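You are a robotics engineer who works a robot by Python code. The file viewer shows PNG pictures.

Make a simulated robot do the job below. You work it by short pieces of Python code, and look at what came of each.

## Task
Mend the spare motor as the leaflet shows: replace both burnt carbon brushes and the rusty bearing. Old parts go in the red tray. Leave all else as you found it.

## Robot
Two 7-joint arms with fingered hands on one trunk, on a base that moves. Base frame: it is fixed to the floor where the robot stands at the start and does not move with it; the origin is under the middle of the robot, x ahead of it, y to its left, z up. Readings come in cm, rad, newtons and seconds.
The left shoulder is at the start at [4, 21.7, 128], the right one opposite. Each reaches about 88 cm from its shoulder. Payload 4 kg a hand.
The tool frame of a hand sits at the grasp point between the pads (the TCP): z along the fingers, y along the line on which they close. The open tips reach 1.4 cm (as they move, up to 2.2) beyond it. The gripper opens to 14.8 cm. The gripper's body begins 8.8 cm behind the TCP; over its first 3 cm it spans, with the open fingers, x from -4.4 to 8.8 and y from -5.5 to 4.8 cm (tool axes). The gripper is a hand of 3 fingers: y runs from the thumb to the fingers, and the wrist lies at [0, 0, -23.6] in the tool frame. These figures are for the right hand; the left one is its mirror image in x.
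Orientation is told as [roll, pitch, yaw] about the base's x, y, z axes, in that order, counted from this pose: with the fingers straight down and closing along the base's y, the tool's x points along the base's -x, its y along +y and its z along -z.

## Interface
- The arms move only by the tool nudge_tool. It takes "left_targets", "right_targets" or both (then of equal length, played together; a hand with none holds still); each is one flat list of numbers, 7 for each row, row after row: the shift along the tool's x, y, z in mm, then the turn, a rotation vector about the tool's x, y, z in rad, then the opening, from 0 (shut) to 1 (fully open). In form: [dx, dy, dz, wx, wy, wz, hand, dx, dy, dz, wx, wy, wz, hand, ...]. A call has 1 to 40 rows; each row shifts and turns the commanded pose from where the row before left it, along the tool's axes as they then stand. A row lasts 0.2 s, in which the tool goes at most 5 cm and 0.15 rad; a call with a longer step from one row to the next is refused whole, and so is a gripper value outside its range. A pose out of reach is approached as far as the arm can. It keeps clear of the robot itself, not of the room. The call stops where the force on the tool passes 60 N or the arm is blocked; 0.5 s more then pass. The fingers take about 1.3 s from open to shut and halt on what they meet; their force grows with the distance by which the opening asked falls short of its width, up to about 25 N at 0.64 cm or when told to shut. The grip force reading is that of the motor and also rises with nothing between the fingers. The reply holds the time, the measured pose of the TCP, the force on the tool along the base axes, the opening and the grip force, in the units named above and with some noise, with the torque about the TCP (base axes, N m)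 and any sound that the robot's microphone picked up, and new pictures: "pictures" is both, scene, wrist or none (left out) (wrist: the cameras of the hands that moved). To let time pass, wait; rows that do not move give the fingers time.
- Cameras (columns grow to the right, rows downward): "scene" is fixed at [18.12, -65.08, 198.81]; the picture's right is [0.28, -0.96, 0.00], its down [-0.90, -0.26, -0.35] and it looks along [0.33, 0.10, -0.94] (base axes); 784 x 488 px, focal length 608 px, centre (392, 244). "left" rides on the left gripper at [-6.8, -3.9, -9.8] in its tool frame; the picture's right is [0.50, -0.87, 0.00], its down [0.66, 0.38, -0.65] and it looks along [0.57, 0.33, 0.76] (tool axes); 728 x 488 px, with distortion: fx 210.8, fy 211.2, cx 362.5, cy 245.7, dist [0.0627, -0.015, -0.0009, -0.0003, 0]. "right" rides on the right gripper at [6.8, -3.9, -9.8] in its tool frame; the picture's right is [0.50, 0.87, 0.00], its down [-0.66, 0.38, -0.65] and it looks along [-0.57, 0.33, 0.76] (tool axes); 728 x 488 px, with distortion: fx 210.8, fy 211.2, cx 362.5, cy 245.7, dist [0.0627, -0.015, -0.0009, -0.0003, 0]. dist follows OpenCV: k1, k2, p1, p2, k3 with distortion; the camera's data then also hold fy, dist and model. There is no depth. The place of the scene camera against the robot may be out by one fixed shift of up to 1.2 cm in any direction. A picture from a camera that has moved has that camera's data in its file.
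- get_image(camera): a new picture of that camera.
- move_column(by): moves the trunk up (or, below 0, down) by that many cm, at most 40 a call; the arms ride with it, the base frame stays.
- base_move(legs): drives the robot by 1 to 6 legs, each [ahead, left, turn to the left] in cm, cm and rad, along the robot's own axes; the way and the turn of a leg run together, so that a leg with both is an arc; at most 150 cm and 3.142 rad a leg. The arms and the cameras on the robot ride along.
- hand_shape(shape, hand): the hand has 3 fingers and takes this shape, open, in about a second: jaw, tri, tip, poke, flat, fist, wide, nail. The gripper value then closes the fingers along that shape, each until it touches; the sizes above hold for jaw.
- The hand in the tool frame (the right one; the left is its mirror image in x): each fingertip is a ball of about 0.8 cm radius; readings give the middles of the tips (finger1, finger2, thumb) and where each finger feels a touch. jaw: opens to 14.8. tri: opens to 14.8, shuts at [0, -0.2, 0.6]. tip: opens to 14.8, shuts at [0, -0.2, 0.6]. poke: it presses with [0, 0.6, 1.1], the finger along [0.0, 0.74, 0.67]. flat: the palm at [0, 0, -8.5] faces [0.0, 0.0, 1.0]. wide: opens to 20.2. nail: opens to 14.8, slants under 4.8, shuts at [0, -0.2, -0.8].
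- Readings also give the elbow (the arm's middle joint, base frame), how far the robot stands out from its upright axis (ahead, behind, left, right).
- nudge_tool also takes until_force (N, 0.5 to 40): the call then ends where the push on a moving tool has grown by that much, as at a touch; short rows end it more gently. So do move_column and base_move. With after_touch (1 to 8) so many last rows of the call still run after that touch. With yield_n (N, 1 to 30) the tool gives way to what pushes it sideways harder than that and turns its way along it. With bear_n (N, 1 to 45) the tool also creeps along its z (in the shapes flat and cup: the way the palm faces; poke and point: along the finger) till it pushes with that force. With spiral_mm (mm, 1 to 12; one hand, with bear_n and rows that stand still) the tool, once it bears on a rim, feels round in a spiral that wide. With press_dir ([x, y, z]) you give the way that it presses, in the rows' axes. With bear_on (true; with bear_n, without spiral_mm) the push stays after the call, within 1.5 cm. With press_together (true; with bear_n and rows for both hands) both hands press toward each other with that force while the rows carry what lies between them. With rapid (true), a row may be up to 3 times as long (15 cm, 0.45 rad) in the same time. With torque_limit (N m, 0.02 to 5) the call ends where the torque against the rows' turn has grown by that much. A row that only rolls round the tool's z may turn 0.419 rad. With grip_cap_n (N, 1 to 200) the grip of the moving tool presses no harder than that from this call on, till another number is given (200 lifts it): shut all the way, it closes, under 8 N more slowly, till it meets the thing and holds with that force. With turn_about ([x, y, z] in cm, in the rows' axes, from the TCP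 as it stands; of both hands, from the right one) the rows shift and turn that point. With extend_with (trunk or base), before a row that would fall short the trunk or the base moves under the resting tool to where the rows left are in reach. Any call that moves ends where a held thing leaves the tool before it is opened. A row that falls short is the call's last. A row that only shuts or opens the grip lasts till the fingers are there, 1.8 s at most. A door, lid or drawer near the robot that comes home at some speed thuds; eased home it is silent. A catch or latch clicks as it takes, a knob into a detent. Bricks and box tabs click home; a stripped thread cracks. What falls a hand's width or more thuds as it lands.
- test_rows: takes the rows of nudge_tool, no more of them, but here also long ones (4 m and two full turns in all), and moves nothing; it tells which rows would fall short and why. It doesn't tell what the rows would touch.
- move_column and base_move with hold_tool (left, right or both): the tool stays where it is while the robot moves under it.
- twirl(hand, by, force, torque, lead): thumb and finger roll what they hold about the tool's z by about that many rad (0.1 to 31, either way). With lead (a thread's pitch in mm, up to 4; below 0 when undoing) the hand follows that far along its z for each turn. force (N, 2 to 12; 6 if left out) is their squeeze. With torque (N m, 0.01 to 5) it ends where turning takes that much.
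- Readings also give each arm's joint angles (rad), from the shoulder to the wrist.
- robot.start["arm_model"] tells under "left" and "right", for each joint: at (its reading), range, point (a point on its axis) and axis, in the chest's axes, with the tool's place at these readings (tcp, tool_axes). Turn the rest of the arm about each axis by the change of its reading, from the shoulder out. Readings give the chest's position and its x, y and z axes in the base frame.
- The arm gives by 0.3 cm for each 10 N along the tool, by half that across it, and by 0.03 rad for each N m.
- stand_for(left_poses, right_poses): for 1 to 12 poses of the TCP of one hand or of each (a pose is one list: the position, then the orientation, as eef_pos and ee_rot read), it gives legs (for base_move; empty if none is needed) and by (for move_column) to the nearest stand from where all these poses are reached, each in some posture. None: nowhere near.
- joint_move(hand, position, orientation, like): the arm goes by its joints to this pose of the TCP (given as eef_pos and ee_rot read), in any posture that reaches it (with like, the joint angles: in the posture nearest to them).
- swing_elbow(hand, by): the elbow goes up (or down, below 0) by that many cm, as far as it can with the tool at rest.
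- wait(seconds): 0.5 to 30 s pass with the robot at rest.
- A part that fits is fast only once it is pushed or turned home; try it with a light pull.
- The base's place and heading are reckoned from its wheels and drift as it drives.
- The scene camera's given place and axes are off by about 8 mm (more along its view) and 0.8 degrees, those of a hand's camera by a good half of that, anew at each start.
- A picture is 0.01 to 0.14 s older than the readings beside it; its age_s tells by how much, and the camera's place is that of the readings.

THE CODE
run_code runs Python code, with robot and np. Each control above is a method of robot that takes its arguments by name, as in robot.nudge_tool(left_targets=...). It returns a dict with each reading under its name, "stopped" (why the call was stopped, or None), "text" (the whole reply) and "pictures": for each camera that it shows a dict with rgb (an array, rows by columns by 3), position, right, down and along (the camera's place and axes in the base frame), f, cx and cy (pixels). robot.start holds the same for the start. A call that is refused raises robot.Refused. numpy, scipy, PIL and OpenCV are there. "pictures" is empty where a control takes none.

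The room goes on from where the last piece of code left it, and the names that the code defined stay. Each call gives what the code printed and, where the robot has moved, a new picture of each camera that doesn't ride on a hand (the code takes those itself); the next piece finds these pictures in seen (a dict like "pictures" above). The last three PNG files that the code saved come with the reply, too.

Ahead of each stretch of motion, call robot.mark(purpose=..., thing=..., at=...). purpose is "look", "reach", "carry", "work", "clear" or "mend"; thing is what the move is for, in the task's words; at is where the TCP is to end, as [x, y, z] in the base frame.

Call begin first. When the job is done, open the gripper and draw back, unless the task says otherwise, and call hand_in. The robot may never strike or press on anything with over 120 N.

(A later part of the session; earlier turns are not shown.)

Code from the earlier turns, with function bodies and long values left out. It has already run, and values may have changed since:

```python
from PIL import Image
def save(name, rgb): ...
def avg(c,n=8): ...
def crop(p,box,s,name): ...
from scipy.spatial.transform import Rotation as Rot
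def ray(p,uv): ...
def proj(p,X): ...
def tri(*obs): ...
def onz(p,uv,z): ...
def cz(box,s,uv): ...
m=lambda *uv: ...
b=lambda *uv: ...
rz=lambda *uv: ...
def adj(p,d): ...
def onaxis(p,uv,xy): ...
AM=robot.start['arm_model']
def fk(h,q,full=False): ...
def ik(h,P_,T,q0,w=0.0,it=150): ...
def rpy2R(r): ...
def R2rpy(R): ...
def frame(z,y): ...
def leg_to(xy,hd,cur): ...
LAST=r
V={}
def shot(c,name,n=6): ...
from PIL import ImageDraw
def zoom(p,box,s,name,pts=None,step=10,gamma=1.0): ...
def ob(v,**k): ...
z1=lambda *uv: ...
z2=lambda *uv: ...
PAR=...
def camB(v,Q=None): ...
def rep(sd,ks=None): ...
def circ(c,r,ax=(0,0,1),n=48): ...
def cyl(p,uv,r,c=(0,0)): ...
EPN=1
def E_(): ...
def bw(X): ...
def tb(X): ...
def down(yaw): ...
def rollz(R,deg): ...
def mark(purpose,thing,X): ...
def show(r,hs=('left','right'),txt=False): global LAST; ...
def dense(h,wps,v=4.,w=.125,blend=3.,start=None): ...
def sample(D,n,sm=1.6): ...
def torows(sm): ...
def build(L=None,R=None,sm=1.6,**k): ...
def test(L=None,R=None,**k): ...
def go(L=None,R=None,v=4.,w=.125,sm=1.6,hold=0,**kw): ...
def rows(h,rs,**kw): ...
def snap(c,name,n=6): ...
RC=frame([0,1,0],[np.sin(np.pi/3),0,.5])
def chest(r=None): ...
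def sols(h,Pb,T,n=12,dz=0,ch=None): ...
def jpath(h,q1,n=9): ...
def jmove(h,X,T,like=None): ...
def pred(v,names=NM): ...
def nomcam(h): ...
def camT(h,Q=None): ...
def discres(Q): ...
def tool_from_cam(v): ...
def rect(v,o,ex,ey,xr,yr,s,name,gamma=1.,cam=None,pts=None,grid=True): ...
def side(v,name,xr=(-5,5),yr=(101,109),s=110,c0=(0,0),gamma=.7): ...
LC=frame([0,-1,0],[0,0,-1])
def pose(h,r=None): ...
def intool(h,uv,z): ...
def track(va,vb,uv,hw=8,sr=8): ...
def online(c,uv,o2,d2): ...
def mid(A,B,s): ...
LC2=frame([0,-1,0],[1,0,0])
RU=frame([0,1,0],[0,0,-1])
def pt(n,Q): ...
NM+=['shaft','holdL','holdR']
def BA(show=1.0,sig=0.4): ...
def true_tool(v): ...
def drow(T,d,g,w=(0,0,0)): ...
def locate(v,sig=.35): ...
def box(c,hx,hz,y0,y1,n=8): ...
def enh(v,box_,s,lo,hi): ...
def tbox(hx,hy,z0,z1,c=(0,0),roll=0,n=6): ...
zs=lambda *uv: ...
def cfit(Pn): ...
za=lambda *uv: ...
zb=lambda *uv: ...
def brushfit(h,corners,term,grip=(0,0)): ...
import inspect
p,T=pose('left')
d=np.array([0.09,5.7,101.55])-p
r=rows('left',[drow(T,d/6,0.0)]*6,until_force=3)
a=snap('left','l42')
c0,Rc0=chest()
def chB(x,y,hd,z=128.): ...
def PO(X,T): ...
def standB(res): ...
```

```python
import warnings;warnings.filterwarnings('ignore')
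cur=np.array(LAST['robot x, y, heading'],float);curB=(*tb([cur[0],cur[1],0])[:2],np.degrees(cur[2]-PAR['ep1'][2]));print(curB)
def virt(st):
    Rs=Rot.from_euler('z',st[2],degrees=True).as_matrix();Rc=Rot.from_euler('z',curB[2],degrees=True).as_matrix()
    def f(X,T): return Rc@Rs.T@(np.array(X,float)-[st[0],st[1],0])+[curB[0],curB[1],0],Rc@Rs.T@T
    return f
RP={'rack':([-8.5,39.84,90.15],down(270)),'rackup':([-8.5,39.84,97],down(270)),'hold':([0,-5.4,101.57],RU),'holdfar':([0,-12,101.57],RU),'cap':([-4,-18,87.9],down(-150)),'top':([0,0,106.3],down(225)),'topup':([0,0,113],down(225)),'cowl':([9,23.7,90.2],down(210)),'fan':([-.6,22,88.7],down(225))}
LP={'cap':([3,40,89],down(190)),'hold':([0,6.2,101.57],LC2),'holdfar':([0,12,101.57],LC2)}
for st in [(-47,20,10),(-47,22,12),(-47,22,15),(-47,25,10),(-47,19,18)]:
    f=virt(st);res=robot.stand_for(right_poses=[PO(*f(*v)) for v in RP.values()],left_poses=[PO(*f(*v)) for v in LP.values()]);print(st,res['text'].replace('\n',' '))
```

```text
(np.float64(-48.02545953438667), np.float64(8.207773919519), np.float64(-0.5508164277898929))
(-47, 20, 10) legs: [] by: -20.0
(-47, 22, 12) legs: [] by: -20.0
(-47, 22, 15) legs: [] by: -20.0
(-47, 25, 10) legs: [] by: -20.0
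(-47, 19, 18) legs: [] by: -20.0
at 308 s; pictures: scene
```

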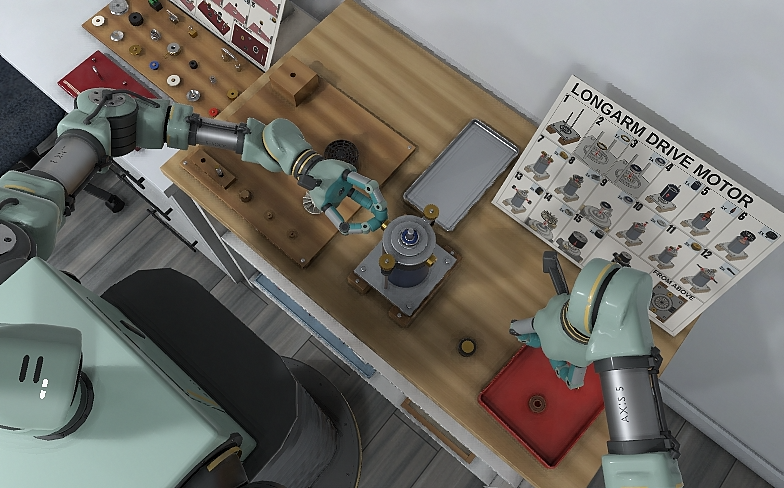

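```python
for st in [(-47,22,12)]:
    f=virt(st)
    for k,v in RP.items():print('R',k,robot.stand_for(right_poses=[PO(*f(*v))])['text'].replace('\n',' '))
    for k,v in LP.items():print('L',k,robot.stand_for(left_poses=[PO(*f(*v))])['text'].replace('\n',' '))
# path test with virtual stand
def vtest(st,L=None,R=None):
    f=virt(st);k={}
    for h,w in(('left',L),('right',R)):
        if not w:continue
        p,T=pose(h);rs=[]
        for X,T2 in w:
            X,T2=f(X,T2);rs+=list(T.T@(X-p)*10)+list(Rot.from_matrix(T.T@T2).as_rotvec())+[0.2];p,T=X,T2
        k[h+'_targets']=[float(x) for x in rs]
    print(robot.test_rows(**k)['text'])
Lw=([5,62,108],down(190))
vtest((-47,22,12),L=[([0,30,108],mid(LC2,down(190),.5)),Lw,Lw,Lw],R=[([-5,-5,114],down(230)),([-8,20,110],down(270)),RP['rackup'],RP['rack']])
```

```text
R rack legs: [] by: -10.0
R rackup legs: [] by: 0.0
R hold legs: [] by: -10.0
R holdfar legs: [[0.0, -7.5, 0.0]] by: -10.0
R cap legs: [] by: 0.0
R top legs: [] by: 0.0
R topup legs: [] by: 0.0
R cowl legs: [[0.0, 0.0, 0.262]] by: 0.0
R fan legs: [] by: 0.0
L cap legs: [] by: -10.0
L hold legs: [] by: -10.0
L holdfar legs: [] by: -10.0
every row is in reach
left fingertips at the last pose, as now bent (base frame): [[78.7, -32.3, 108.8], [79.8, -32.8, 108.8], [79.7, -31.7, 108.8]]
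right fingertips at the last pose, as now bent (base frame): [[56.9, -41.1, 90.8], [54.9, -43.6, 90.8], [53.6, -40.7, 90.8]]
at 308 s; pictures: scene
```

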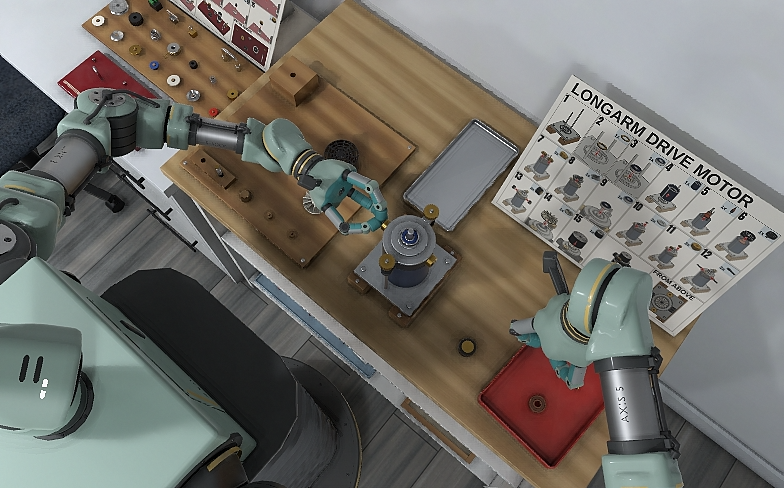

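```python
for st in [(-47,20,10),(-46,21,11)]:
    print(st)
    Lp=[([0,30,108],mid(LC2,down(190),.5)),Lw,Lw,Lw,Lw,Lw,Lw,([3,40,95],down(190)),LP['cap'],([3,38,100],down(190)),([0,14,101.6],LC2),LP['hold']]
    Rp=[([-5,-5,114],down(230)),([-8,20,110],down(270)),RP['rackup'],RP['rack'],RP['rackup'],([-8,15,113],down(240)),([-4,-12,113],down(200)),([0,-12,101.6],RU),RP['hold'],RP['hold'],RP['hold'],RP['hold']]
    vtest(st,L=Lp,R=Rp)
```

```text
(-47, 20, 10)
every row is in reach
left fingertips at the last pose, as now bent (base frame): [[45.2, -70.7, 102.1], [45.2, -70.7, 100.9], [44.4, -70.1, 101.5]]
right fingertips at the last pose, as now bent (base frame): [[38.5, -82.3, 100.5], [35.8, -80.4, 100.6], [37.1, -81.3, 103.4]]
(-46, 21, 11)
every row is in reach
left fingertips at the last pose, as now bent (base frame): [[43.2, -71.5, 102.1], [43.2, -71.4, 100.9], [42.3, -70.9, 101.5]]
right fingertips at the last pose, as now bent (base frame): [[36.3, -82.9, 100.5], [33.6, -81.0, 100.6], [34.9, -81.9, 103.4]]
at 308 s; pictures: scene
```

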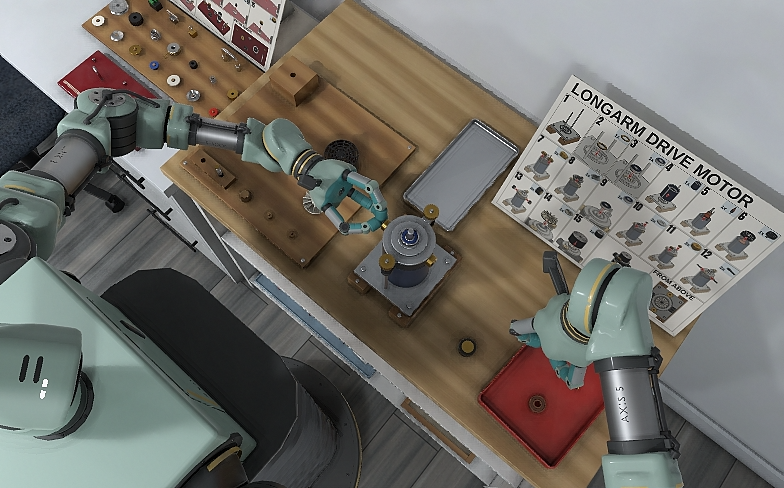

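```python
c=camB('s40')
for z in(72,78,86):print(z,[onz(c,uv,z).round(1) for uv in[(266,70),(172,0),(285,0),(82,26),(60,82)]])
STB=(-46.5,20.5,10.5);f=virt(STB)
LwA=f([3,60,106],down(190));RwA=f([-8.5,39.84,99],down(180));print(LwA[0],RwA[0])
Lp=[([0.1,9,101.7],LC2,0.0,2.5),([1,20,106],mid(LC2,LwA[1],.25),0.1),(LwA[0],LwA[1],0.28)]
Rp=[([-3,-14,112.5],down(200),0.14),([-6,4,112],down(185),0.14),(RwA[0]+[0,-3,8],RwA[1],0.14),(RwA[0],RwA[1],0.14)]
test(Lp,Rp)
DL=dense('left',Lp);DR=dense('right',Rp);a_,n=build(Lp,Rp)
for (pl,Tl,_),(pr,Tr,_) in zip(sample(DL,n),sample(DR,n)):print(pl,Tl[:,2].round(2),pr,np.linalg.norm(pl-pr).round(1))
```

```text
72 [array([22. , 60.8, 72. ]), array([21.8, 93.7, 72. ]), array([40.6, 72.1, 72. ]), array([  1.6, 104.4,  72. ]), array([-12.5,  95.5,  72. ])]
78 [array([19.4, 57. , 78. ]), array([19.2, 88.2, 78. ]), array([37.1, 67.7, 78. ]), array([ 0.1, 98.4, 78. ]), array([-13.4,  89.9,  78. ])]
86 [array([16. , 51.8, 86. ]), array([15.9, 80.9, 86. ]), array([32.6, 61.8, 86. ]), array([-2. , 90.4, 86. ]), array([-14.6,  82.5,  86. ])]
[  8.13  37.49 106.  ] [-7.02 19.91 99.  ]
20 rows: every row is in reach
left fingertips at the last pose, as now bent (base frame): [[76.3, -29.5, 106.9], [77.4, -30.1, 106.9], [77.3, -28.9, 106.9]]
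right fingertips at the last pose, as now bent (base frame): [[56.6, -41.0, 99.6], [54.0, -39.0, 99.6], [56.9, -37.6, 99.6]]
[  0.02   5.88 101.61] [ 0.02 -1.    0.03] [ -2.03 -27.12 111.06] 34.4
[  0.04   6.7  101.63] [ 0.01 -1.    0.02] [ -2.1  -26.15 111.17] 34.3
[  0.12   8.85 101.87] [-0.01 -1.   -0.01] [ -2.29 -23.63 111.44] 33.9
[  0.3   11.39 102.63] [-0.06 -1.   -0.07] [ -2.5  -20.73 111.76] 33.5
[  0.51  13.95 103.64] [-0.13 -0.98 -0.14] [ -2.72 -17.82 112.08] 33.0
[  0.72  16.52 104.64] [-0.18 -0.96 -0.22] [ -2.96 -14.92 112.36] 32.6
[  0.95  18.99 105.56] [-0.23 -0.92 -0.3 ] [ -3.33 -12.03 112.44] 32.1
[  1.36  20.86 105.98] [-0.27 -0.88 -0.38] [ -3.81  -9.14 112.36] 31.1
[  1.91  22.24 106.  ] [-0.3  -0.83 -0.47] [ -4.29  -6.25 112.28] 29.8
[  2.47  23.6  106.  ] [-0.32 -0.77 -0.54] [ -4.77  -3.36 112.2 ] 28.6
[  3.02  24.96 106.  ] [-0.34 -0.71 -0.62] [ -5.26  -0.47 112.12] 27.4
[  3.58  26.32 106.  ] [-0.34 -0.64 -0.69] [ -5.73   2.41 112.01] 26.4
[  4.13  27.69 106.  ] [-0.33 -0.56 -0.76] [ -6.08   5.22 111.47] 25.3
[  4.69  29.05 106.  ] [-0.31 -0.49 -0.82] [ -6.31   7.96 110.47] 24.2
[  5.24  30.41 106.  ] [-0.28 -0.41 -0.87] [ -6.53  10.68 109.41] 23.2
[  5.8   31.77 106.  ] [-0.24 -0.33 -0.91] [ -6.75  13.41 108.36] 22.4
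[  6.35  33.13 106.  ] [-0.2  -0.24 -0.95] [ -6.94  15.95 107.12] 21.7
[  6.91  34.49 106.  ] [-0.14 -0.16 -0.98] [ -7.02  17.63 105.02] 21.9
[  7.46  35.85 106.  ] [-0.08 -0.09 -0.99] [ -7.02  18.67 102.29] 22.8
[  7.94  37.03 106.  ] [-0.02 -0.02 -1.  ] [-7.02 19.56 99.91] 23.8
[  8.13  37.49 106.  ] [ 0.  0. -1.] [-7.02 19.91 99.  ] 24.2
at 308 s; pictures: scene
```

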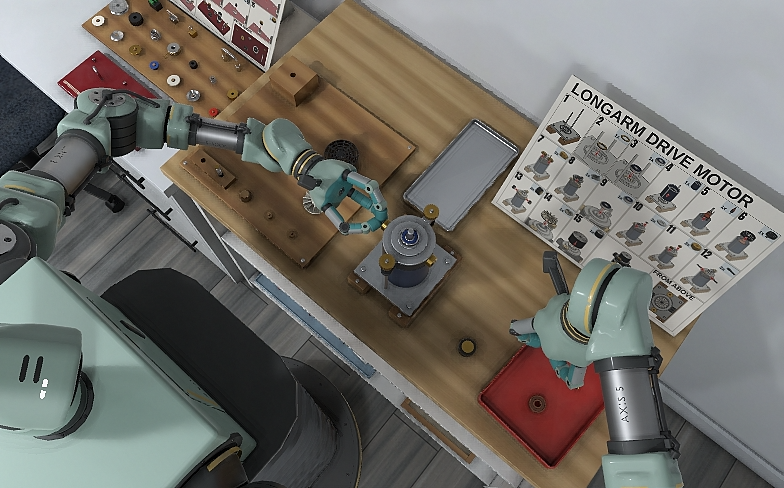

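```python
mark('reach','right new carbon brush',[-8.5,39.84,99])
r=go(Lp,Rp)
a=snap('left','l43');b=snap('right','r43');s=snap('scene','s43')
Image.fromarray(b['rgb']).resize((1456,976),Image.BICUBIC).save('a.png')
zoom(s,(350,190,470,290),9,'b.png')
```

```text
time_s: 312.8|left joints allow a turn about the tool's z of: [4.712, -1.222]|right joints allow a turn about the tool's z of: [3.665, -2.793] | stopped: None
  left p [  8.32  37.67 106.08] z [-0.003, -0.001, -1.0] y [-0.016, -1.0, 0.001] F [ 0.36 -0.06 -0.3 ] M [-0.02  0.    0.01] w 3.95 g 0.2 
     q [1.888, 0.733, -2.049, 1.468, -1.78, 1.599, 1.737] tips [[-2.49, 1.43, -0.75], [2.52, 1.36, -0.76], [0.04, -2.82, -0.78]]
  right p [-7.19 19.62 98.75] z [-0.001, -0.007, -1.0] y [-0.193, -0.981, 0.007] F [ 0.5   0.34 -0.3 ] M [-0.05 -0.03  0.04] w 2.15 g 0.0 
     q [1.403, -0.079, -1.541, 1.592, -2.396, 1.986, -0.38] tips [[1.69, 0.98, -0.76], [-1.61, 0.92, -0.75], [0.01, -1.71, -0.74]]
at 313 s; pictures: scene, a.png, b.png
```

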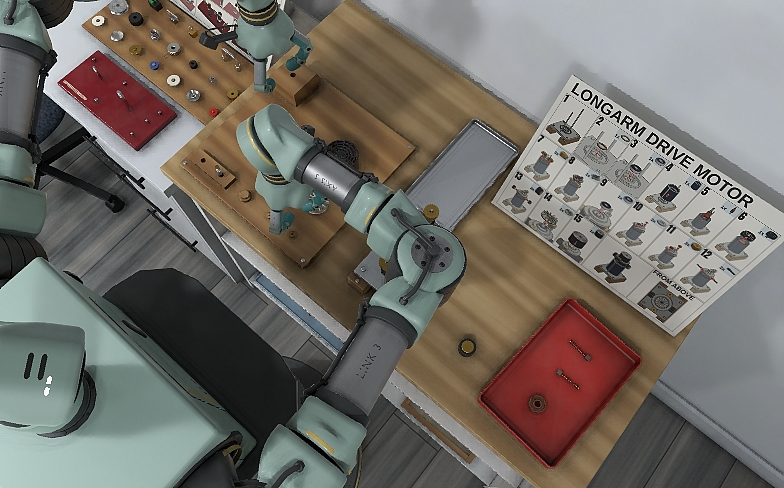

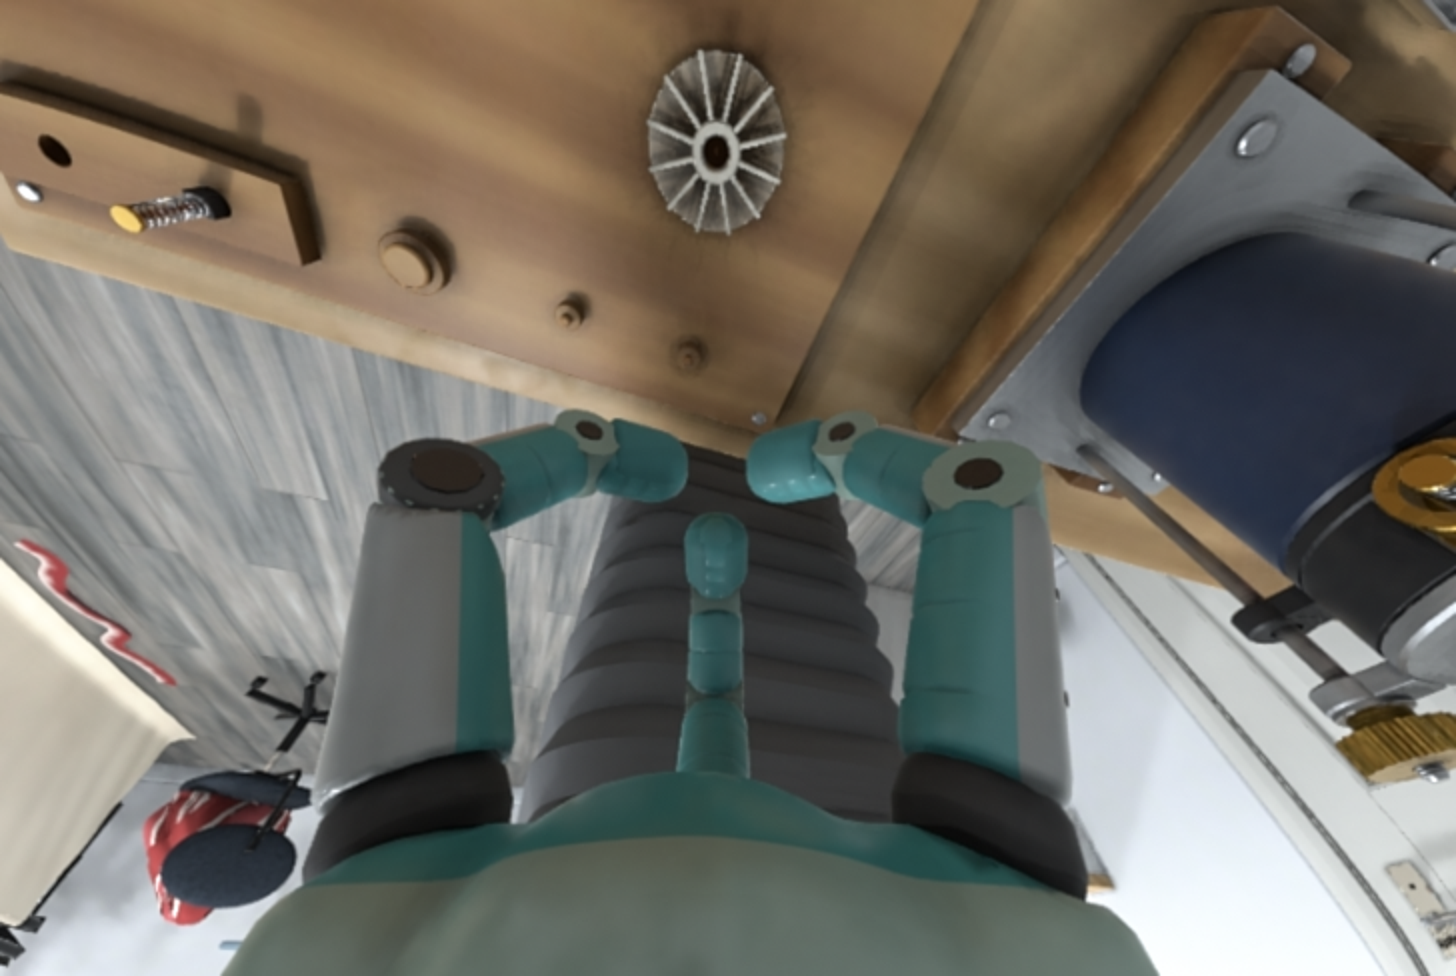

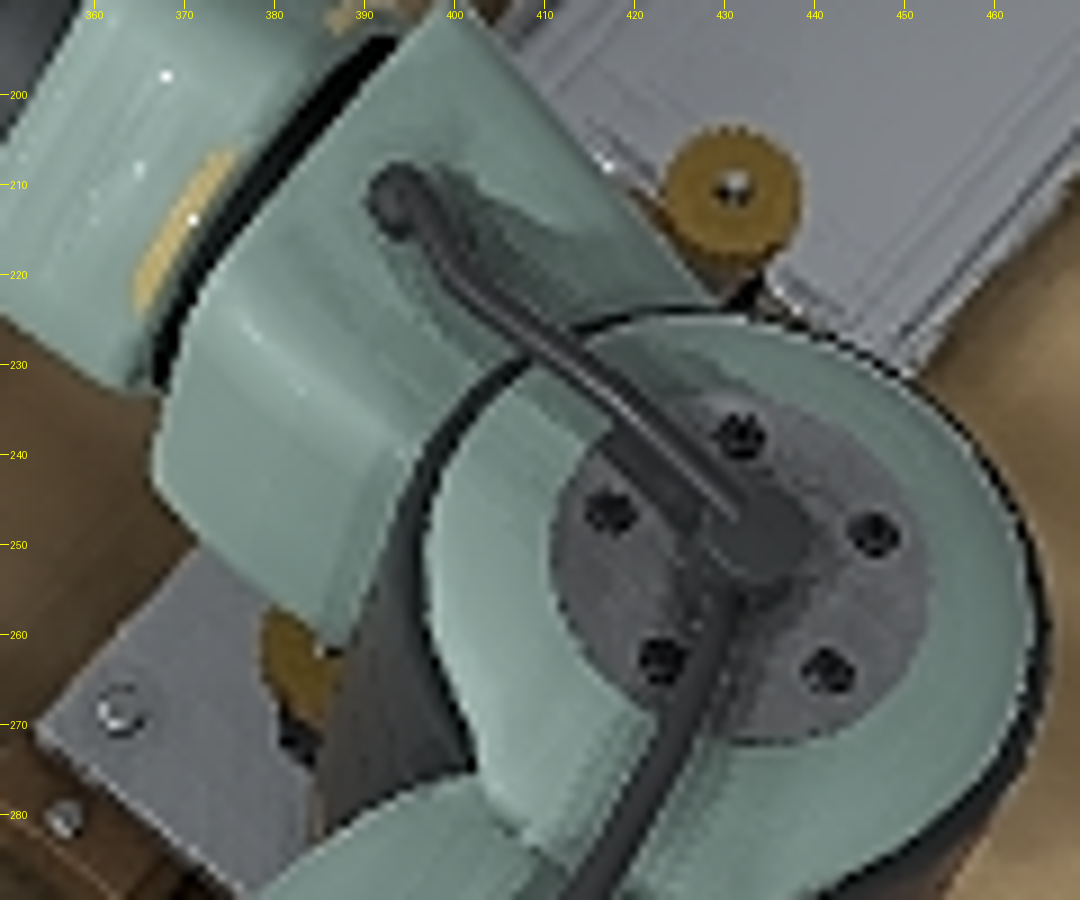

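```python
print(tb(LAST['right_elbow']),tb(LAST['left_elbow']),chest()[0],LAST['robot x, y, heading'])
c,Rc=chest();P_,T_,pts,axs=fk('right',np.array(LAST['right_joint angles']),True);print(pts@Rc.T+c, axs@Rc.T)
Image.fromarray(a['rgb']).resize((1456,976),Image.BICUBIC).save('a.png')
```

```text
[ -8.53  -8.09 122.01] [-15.66  51.92 135.48] [-47.38   8.13 127.87] [13.69, -32.75, -0.436]
[[-44.02  -6.27 128.01]
 [-44.09 -13.28 128.03]
 [-33.31 -12.55 126.2 ]
 [ -8.35  -7.82 122.01]
 [ -6.14   1.3  121.88]
 [ -7.71  20.1  122.68]
 [ -7.69  20.05 117.18]] [[-0.01 -1.    0.  ]
 [-0.17 -0.   -0.99]
 [ 0.98  0.07 -0.17]
 [ 0.17 -0.03  0.99]
 [-0.08  1.    0.04]
 [-0.73  0.46 -0.51]
 [ 0.   -0.01 -1.  ]]
at 313 s; pictures: a.png
```

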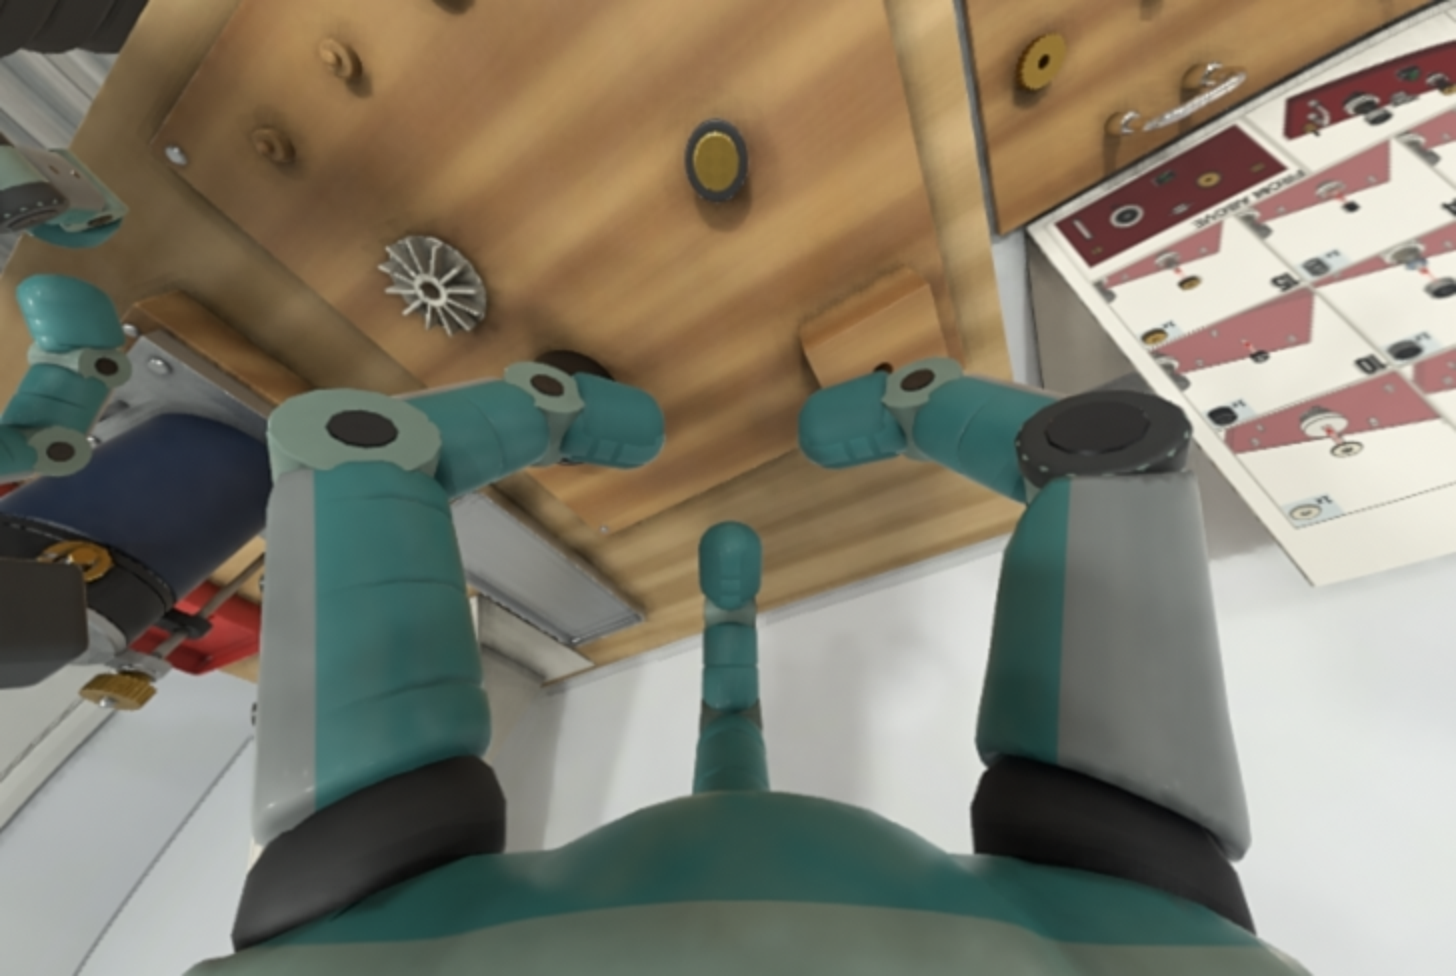

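```python
cur=np.array(LAST['robot x, y, heading'],float)
leg=leg_to(bw([STB[0],STB[1],0])[:2],np.radians(STB[2])+PAR['ep1'][2],cur);print(leg)
r=robot.base_move(legs=[leg])
PAR['ep2']=PAR['ep1'].copy();EPN=2
show(r);print(r['robot x, y, heading'],tb(r['right_elbow']))
a=snap('left','l44');b=snap('right','r44');s=snap('scene','s44')
for v,fn in(('l44','a.png'),('r44','b.png')):
    zoom(V[v],(0,0,728,488),2,fn,pts=pred(v,NM+['nb1','peg3']),step=50)
```

```text
[2.5896332382353124, 12.132442258881843, 0.19287313169841183]
time_s: 315.1 | stopped: None
  left p [  3.    59.94 106.12] z [-0.005, 0.003, -1.0] y [0.177, -0.984, -0.004] F [ 0.61 -0.38  0.3 ] M [0.03 0.03 0.  ] w 3.95 g 0.1 
     q [1.89, 0.73, -2.051, 1.47, -1.784, 1.6, 1.738] tips [[-2.49, 1.43, -0.75], [2.52, 1.36, -0.76], [0.04, -2.82, -0.78]]
  right p [-8.67 39.66 98.89] z [0.0, -0.001, -1.0] y [0.002, -1.0, 0.001] F [-0.23  0.99  0.1 ] M [0.04 0.01 0.01] w 2.15 g 0.2 
     q [1.4, -0.075, -1.538, 1.592, -2.396, 1.981, -0.38] tips [[1.69, 0.98, -0.76], [-1.61, 0.92, -0.75], [0.01, -1.71, -0.74]]
[20.24, -22.71, -0.239] [ -4.53  11.68 121.72]
at 315 s; pictures: scene, a.png, b.png
```

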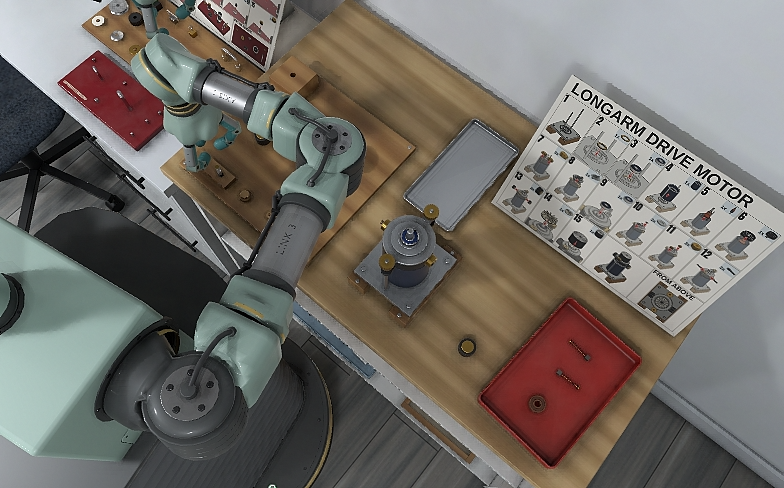

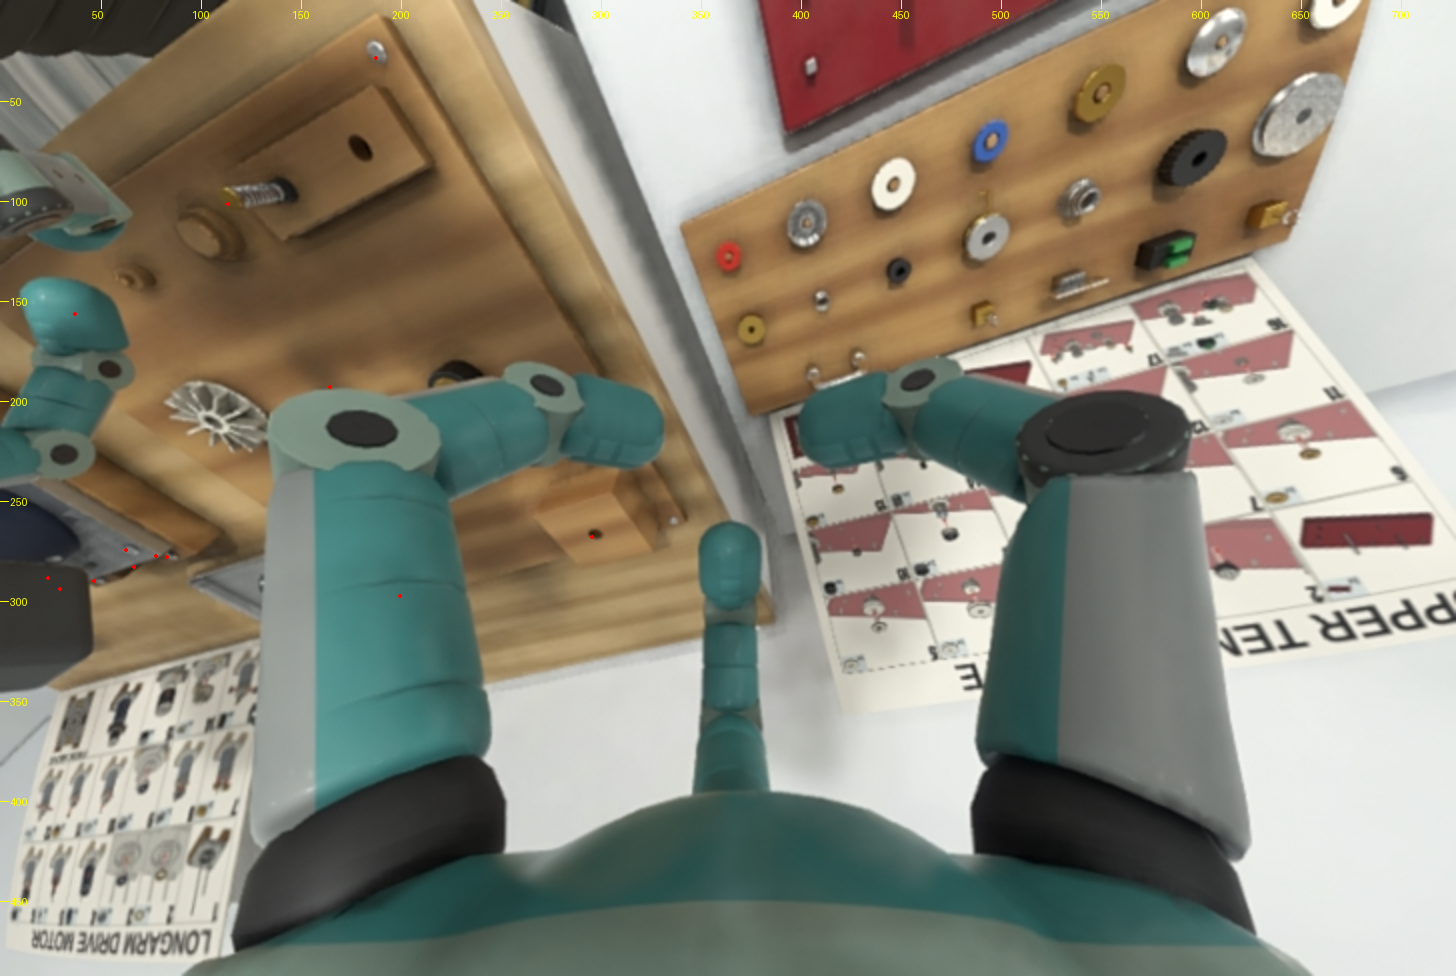

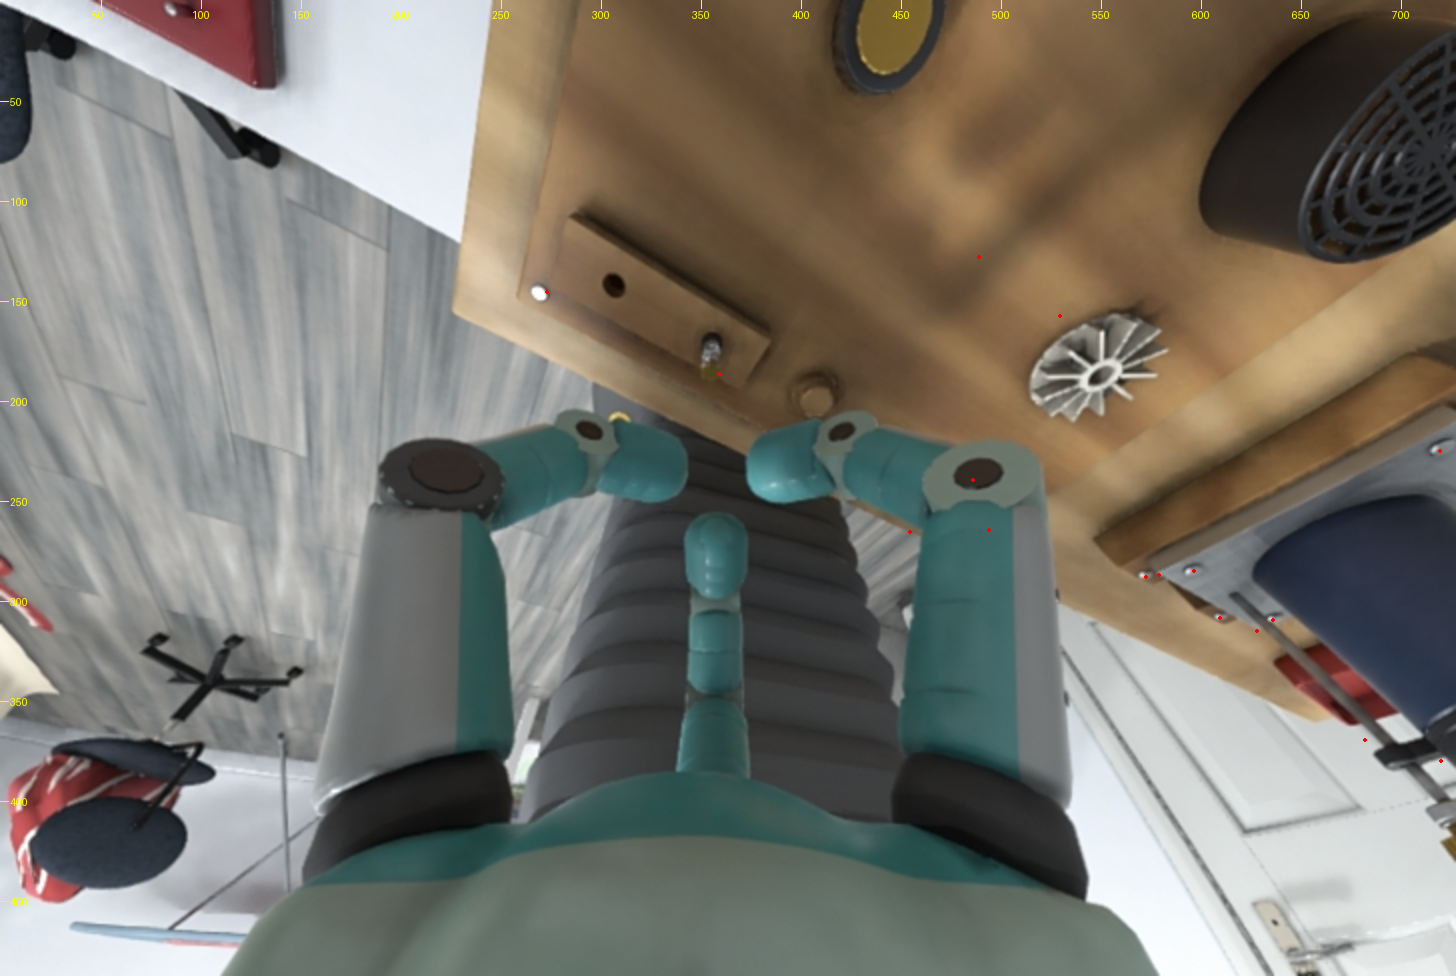

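```python
def tiles(v,names,hw=12,s=14,fn='a.png',gamma=.8,cols=4):
    P=pred(v,names);ims=[]
    for n,uv in zip(names,P):
        u0,v0=int(round(uv[0]))-hw,int(round(uv[1]))-hw
        zoom(V[v],(u0,v0,u0+2*hw,v0+2*hw),s,'t_.png',pts=[uv],step=5,gamma=gamma);im=Image.open('t_.png').copy();ImageDraw.Draw(im).text((40,im.height-14),'%s %s %.1f %.1f'%(v,n,*uv),fill=(0,255,255));ims.append(im)
    w=ims[0].width;out=Image.new('RGB',(w*min(cols,len(ims)),w*((len(ims)+cols-1)//cols)))
    for i,im in enumerate(ims):out.paste(im,((i%cols)*w,(i//cols)*w))
    out.save(fn);import os;os.remove('t_.png');print(v,{n:(int(round(uv[0]))-hw,int(round(uv[1]))-hw) for n,uv in zip(names,P)})
tiles('r44',['bFL','nb1','pFL','fFL','pBL','fFR','pFR'],fn='a.png')
tiles('l44',['bFL','nb1','hole','pBL','fBL'],fn='b.png')
tiles('r43',['bFL','nb1','pFL','pBL','fBL','bFR','fFR'],fn='c.png')
```

```text
r44 {'bFL': (261, 134), 'nb1': (347, 174), 'pFL': (584, 273), 'fFL': (561, 276), 'pBL': (707, 213), 'fFR': (598, 297), 'pFR': (624, 297)}
l44 {'bFL': (176, 17), 'nb1': (101, 90), 'hole': (284, 256), 'pBL': (51, 263), 'fBL': (71, 266)}
r43 {'bFL': (2, 83), 'nb1': (52, 96), 'pFL': (488, 198), 'pBL': (617, 56), 'fBL': (641, 17), 'bFR': (368, 197), 'fFR': (541, 231)}
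at 315 s; pictures: a.png, b.png, c.png
```

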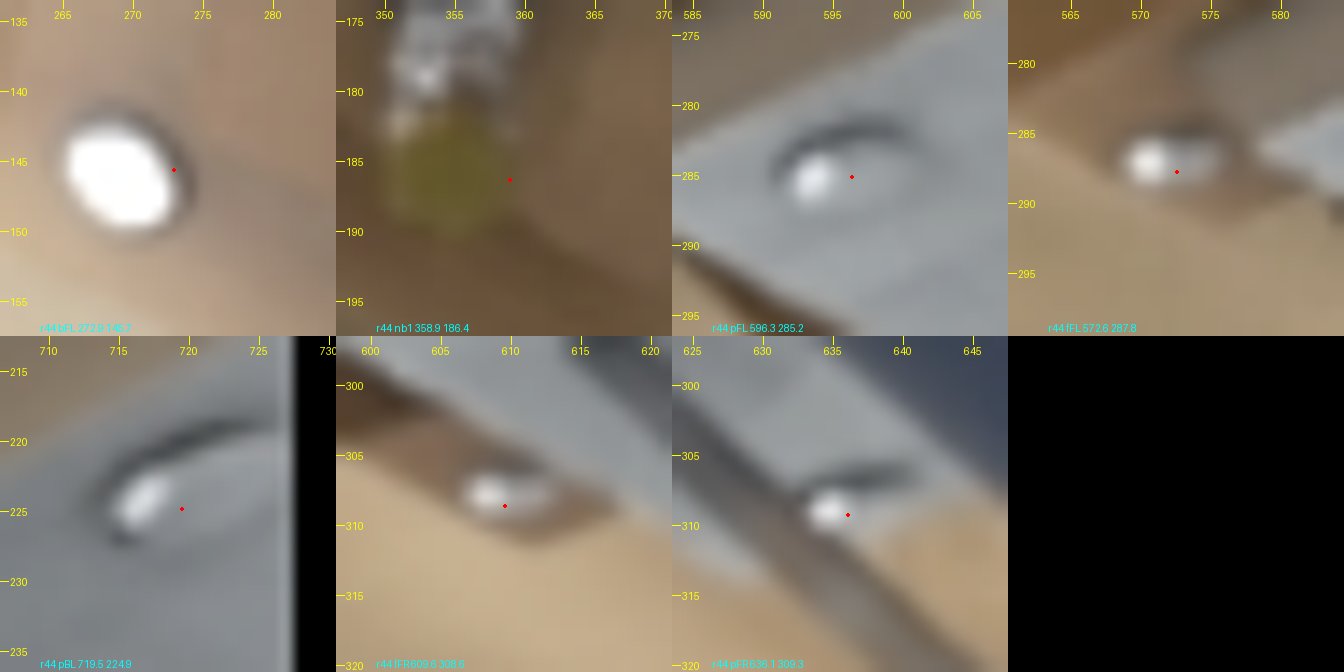

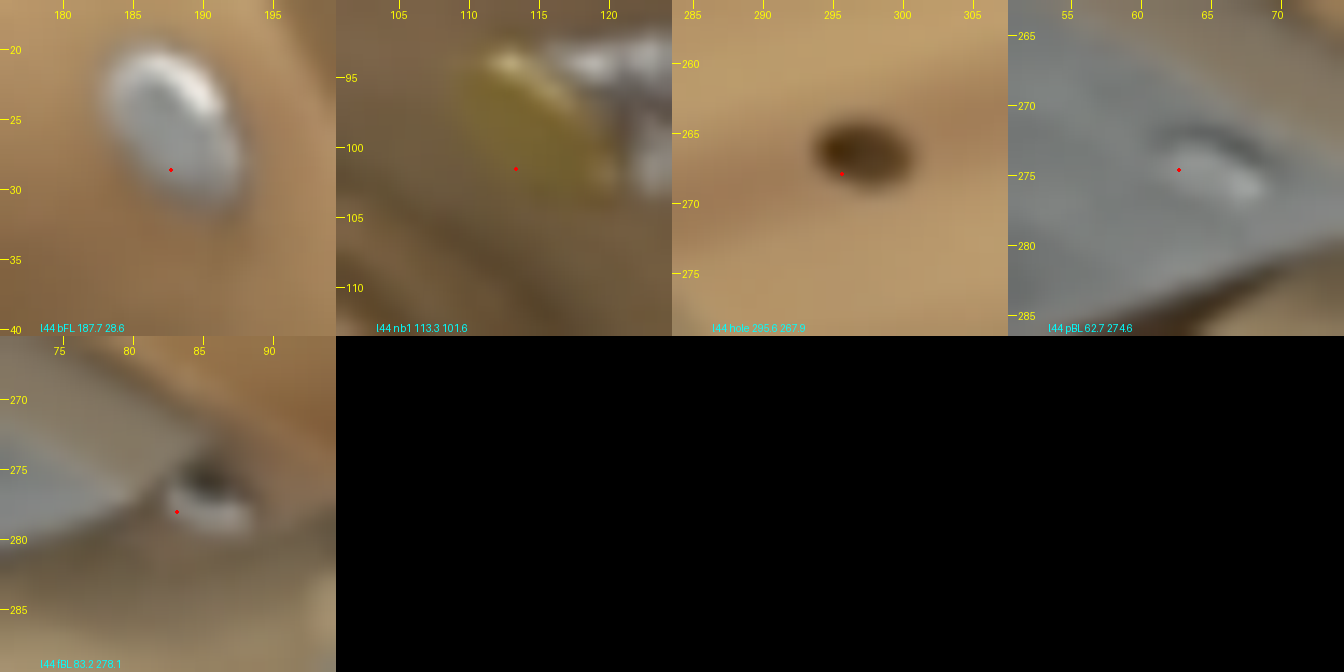

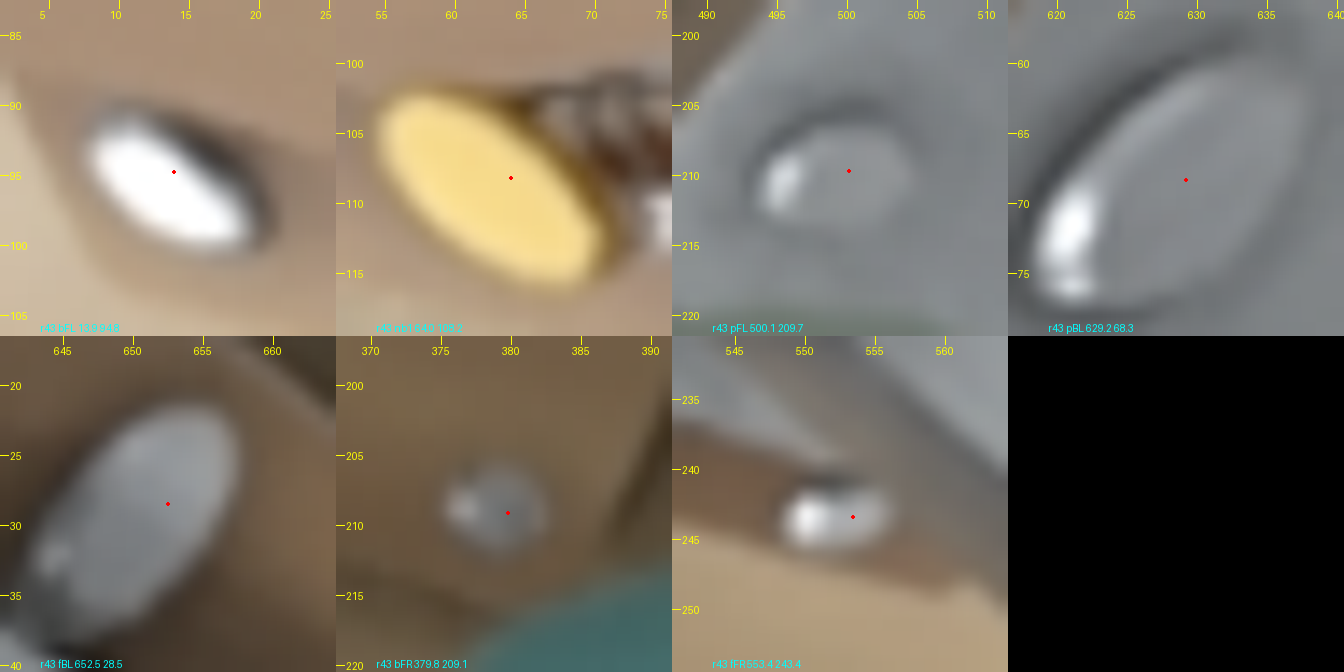

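```python
ob('r44',bFL=(269.2,146.0),nb1=(354.5,185.9),pFL=(596.2,285.0),fFL=(572.3,286.9),fFR=(609.9,308.0),pBL=(720.2,224.2))
ob('l44',bFL=(187.8,26.0),nb1=(114.7,99.3),hole=(297.2,266.8),pBL=(65.1,274.8),fBL=(85.5,278.1))
ob('r43',bFL=(13.6,95.9),nb1=(62.5,109.2),pFL=(499.5,210.1),pBL=(628.6,68.4),fBL=(650.6,29.8),bFR=(379.1,209.0),fFR=(552.5,243.5))
sd=BA();rep(sd,['ep1','ep2','nb1','right','left','bFL'])
for v in('r43','r44','l44'):print(v,PAR['n_'+v][:3],np.degrees(PAR['n_'+v][3:]),true_tool(v)[0])
print(pose('right'))
```

```text
cost 117.3 n 216
  res l10 cBR [-0.92 -0.9 ]
  res l21 cFL [-1.09  1.35]
ep1 [ 54.02 -60.08] -24.44 +- [0.02 0.03] 0.06
ep2 [ 54.24 -59.87] -24.15 +- [0.12 0.11] 0.14
nb1 [-8.54 39.89 91.76] +- [0.05 0.07 0.05]
right [ 0.3  -0.07 -0.57] [-0.13  0.13 -0.22] +- [0.03 0.04 0.05] [0.07 0.07 0.07]
left [-0.12  0.48  0.45] [ 0.21 -0.14 -0.08] +- [0.03 0.03 0.05] [0.07 0.06 0.06]
bFL [-11.07  47.87] +- [0.05 0.08]
r43 [ 0.03 -0.04  0.02] [-0.06 -0.02 -0.  ] [-7.16 19.84 98.82]
r44 [-0.   -0.05 -0.04] [0.03 0.02 0.04] [-8.48 39.49 98.8 ]
l44 [0.   0.05 0.04] [-0.    0.01 -0.06] [  3.07  59.87 106.21]
(array([-8.5 , 39.54, 98.84]), array([[ 1., -0.,  0.],
       [-0., -1.,  0.],
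       [ 0., -0., -1.]]))
at 315 s; pictures: none, as the robot has not moved
```

```python
X=np.array([-8.54,39.89,90.15]);mark('reach','right new carbon brush',X)
p,T=pose('right');off=p-true_tool('r44')[0];print(off)
Rp=[(X+off*.5+[0,0,4],down(180),0.14,2.5),(X+off*.5,down(180),0.14,1.6)]
test(None,Rp)
r=go(None,Rp,until_force=4);print(tb(r['right_elbow']),chest()[0])
b=snap('right','r45')
zoom(b,(300,170,420,290),8,'a.png',pts=pred('r45',['nb1']),gamma=.8)
tiles('r45',['bFL','nb1','pFL','fFL'],fn='b.png')
```

```text
[-0.02  0.05  0.04]
6 rows: every row is in reach
right fingertips at the last pose, as now bent (base frame): [[63.8, -21.7, 90.9], [60.8, -20.3, 90.9], [63.4, -18.5, 90.9]]
time_s: 319.4|right joints allow a turn about the tool's z of: [3.665, -2.793] | stopped: None
  right p [-8.53 39.76 90.09] z [-0.0, -0.003, -1.0] y [-0.003, -1.0, 0.003] F [-0.24  0.77 -0.3 ] M [-0.01 -0.   -0.03] w 2.15 g 0.1 
     q [1.253, -0.089, -1.632, 1.492, -2.466, 1.836, -0.367] tips [[1.69, 0.98, -0.76], [-1.61, 0.92, -0.75], [0.01, -1.71, -0.74]]
[ -6.02  11.98 116.59] [-45.98  20.5  127.88]
r45 {'bFL': (221, 179), 'nb1': (345, 246), 'pFL': (656, 341), 'fFL': (621, 338)}
at 319 s; pictures: scene, a.png, b.png
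```

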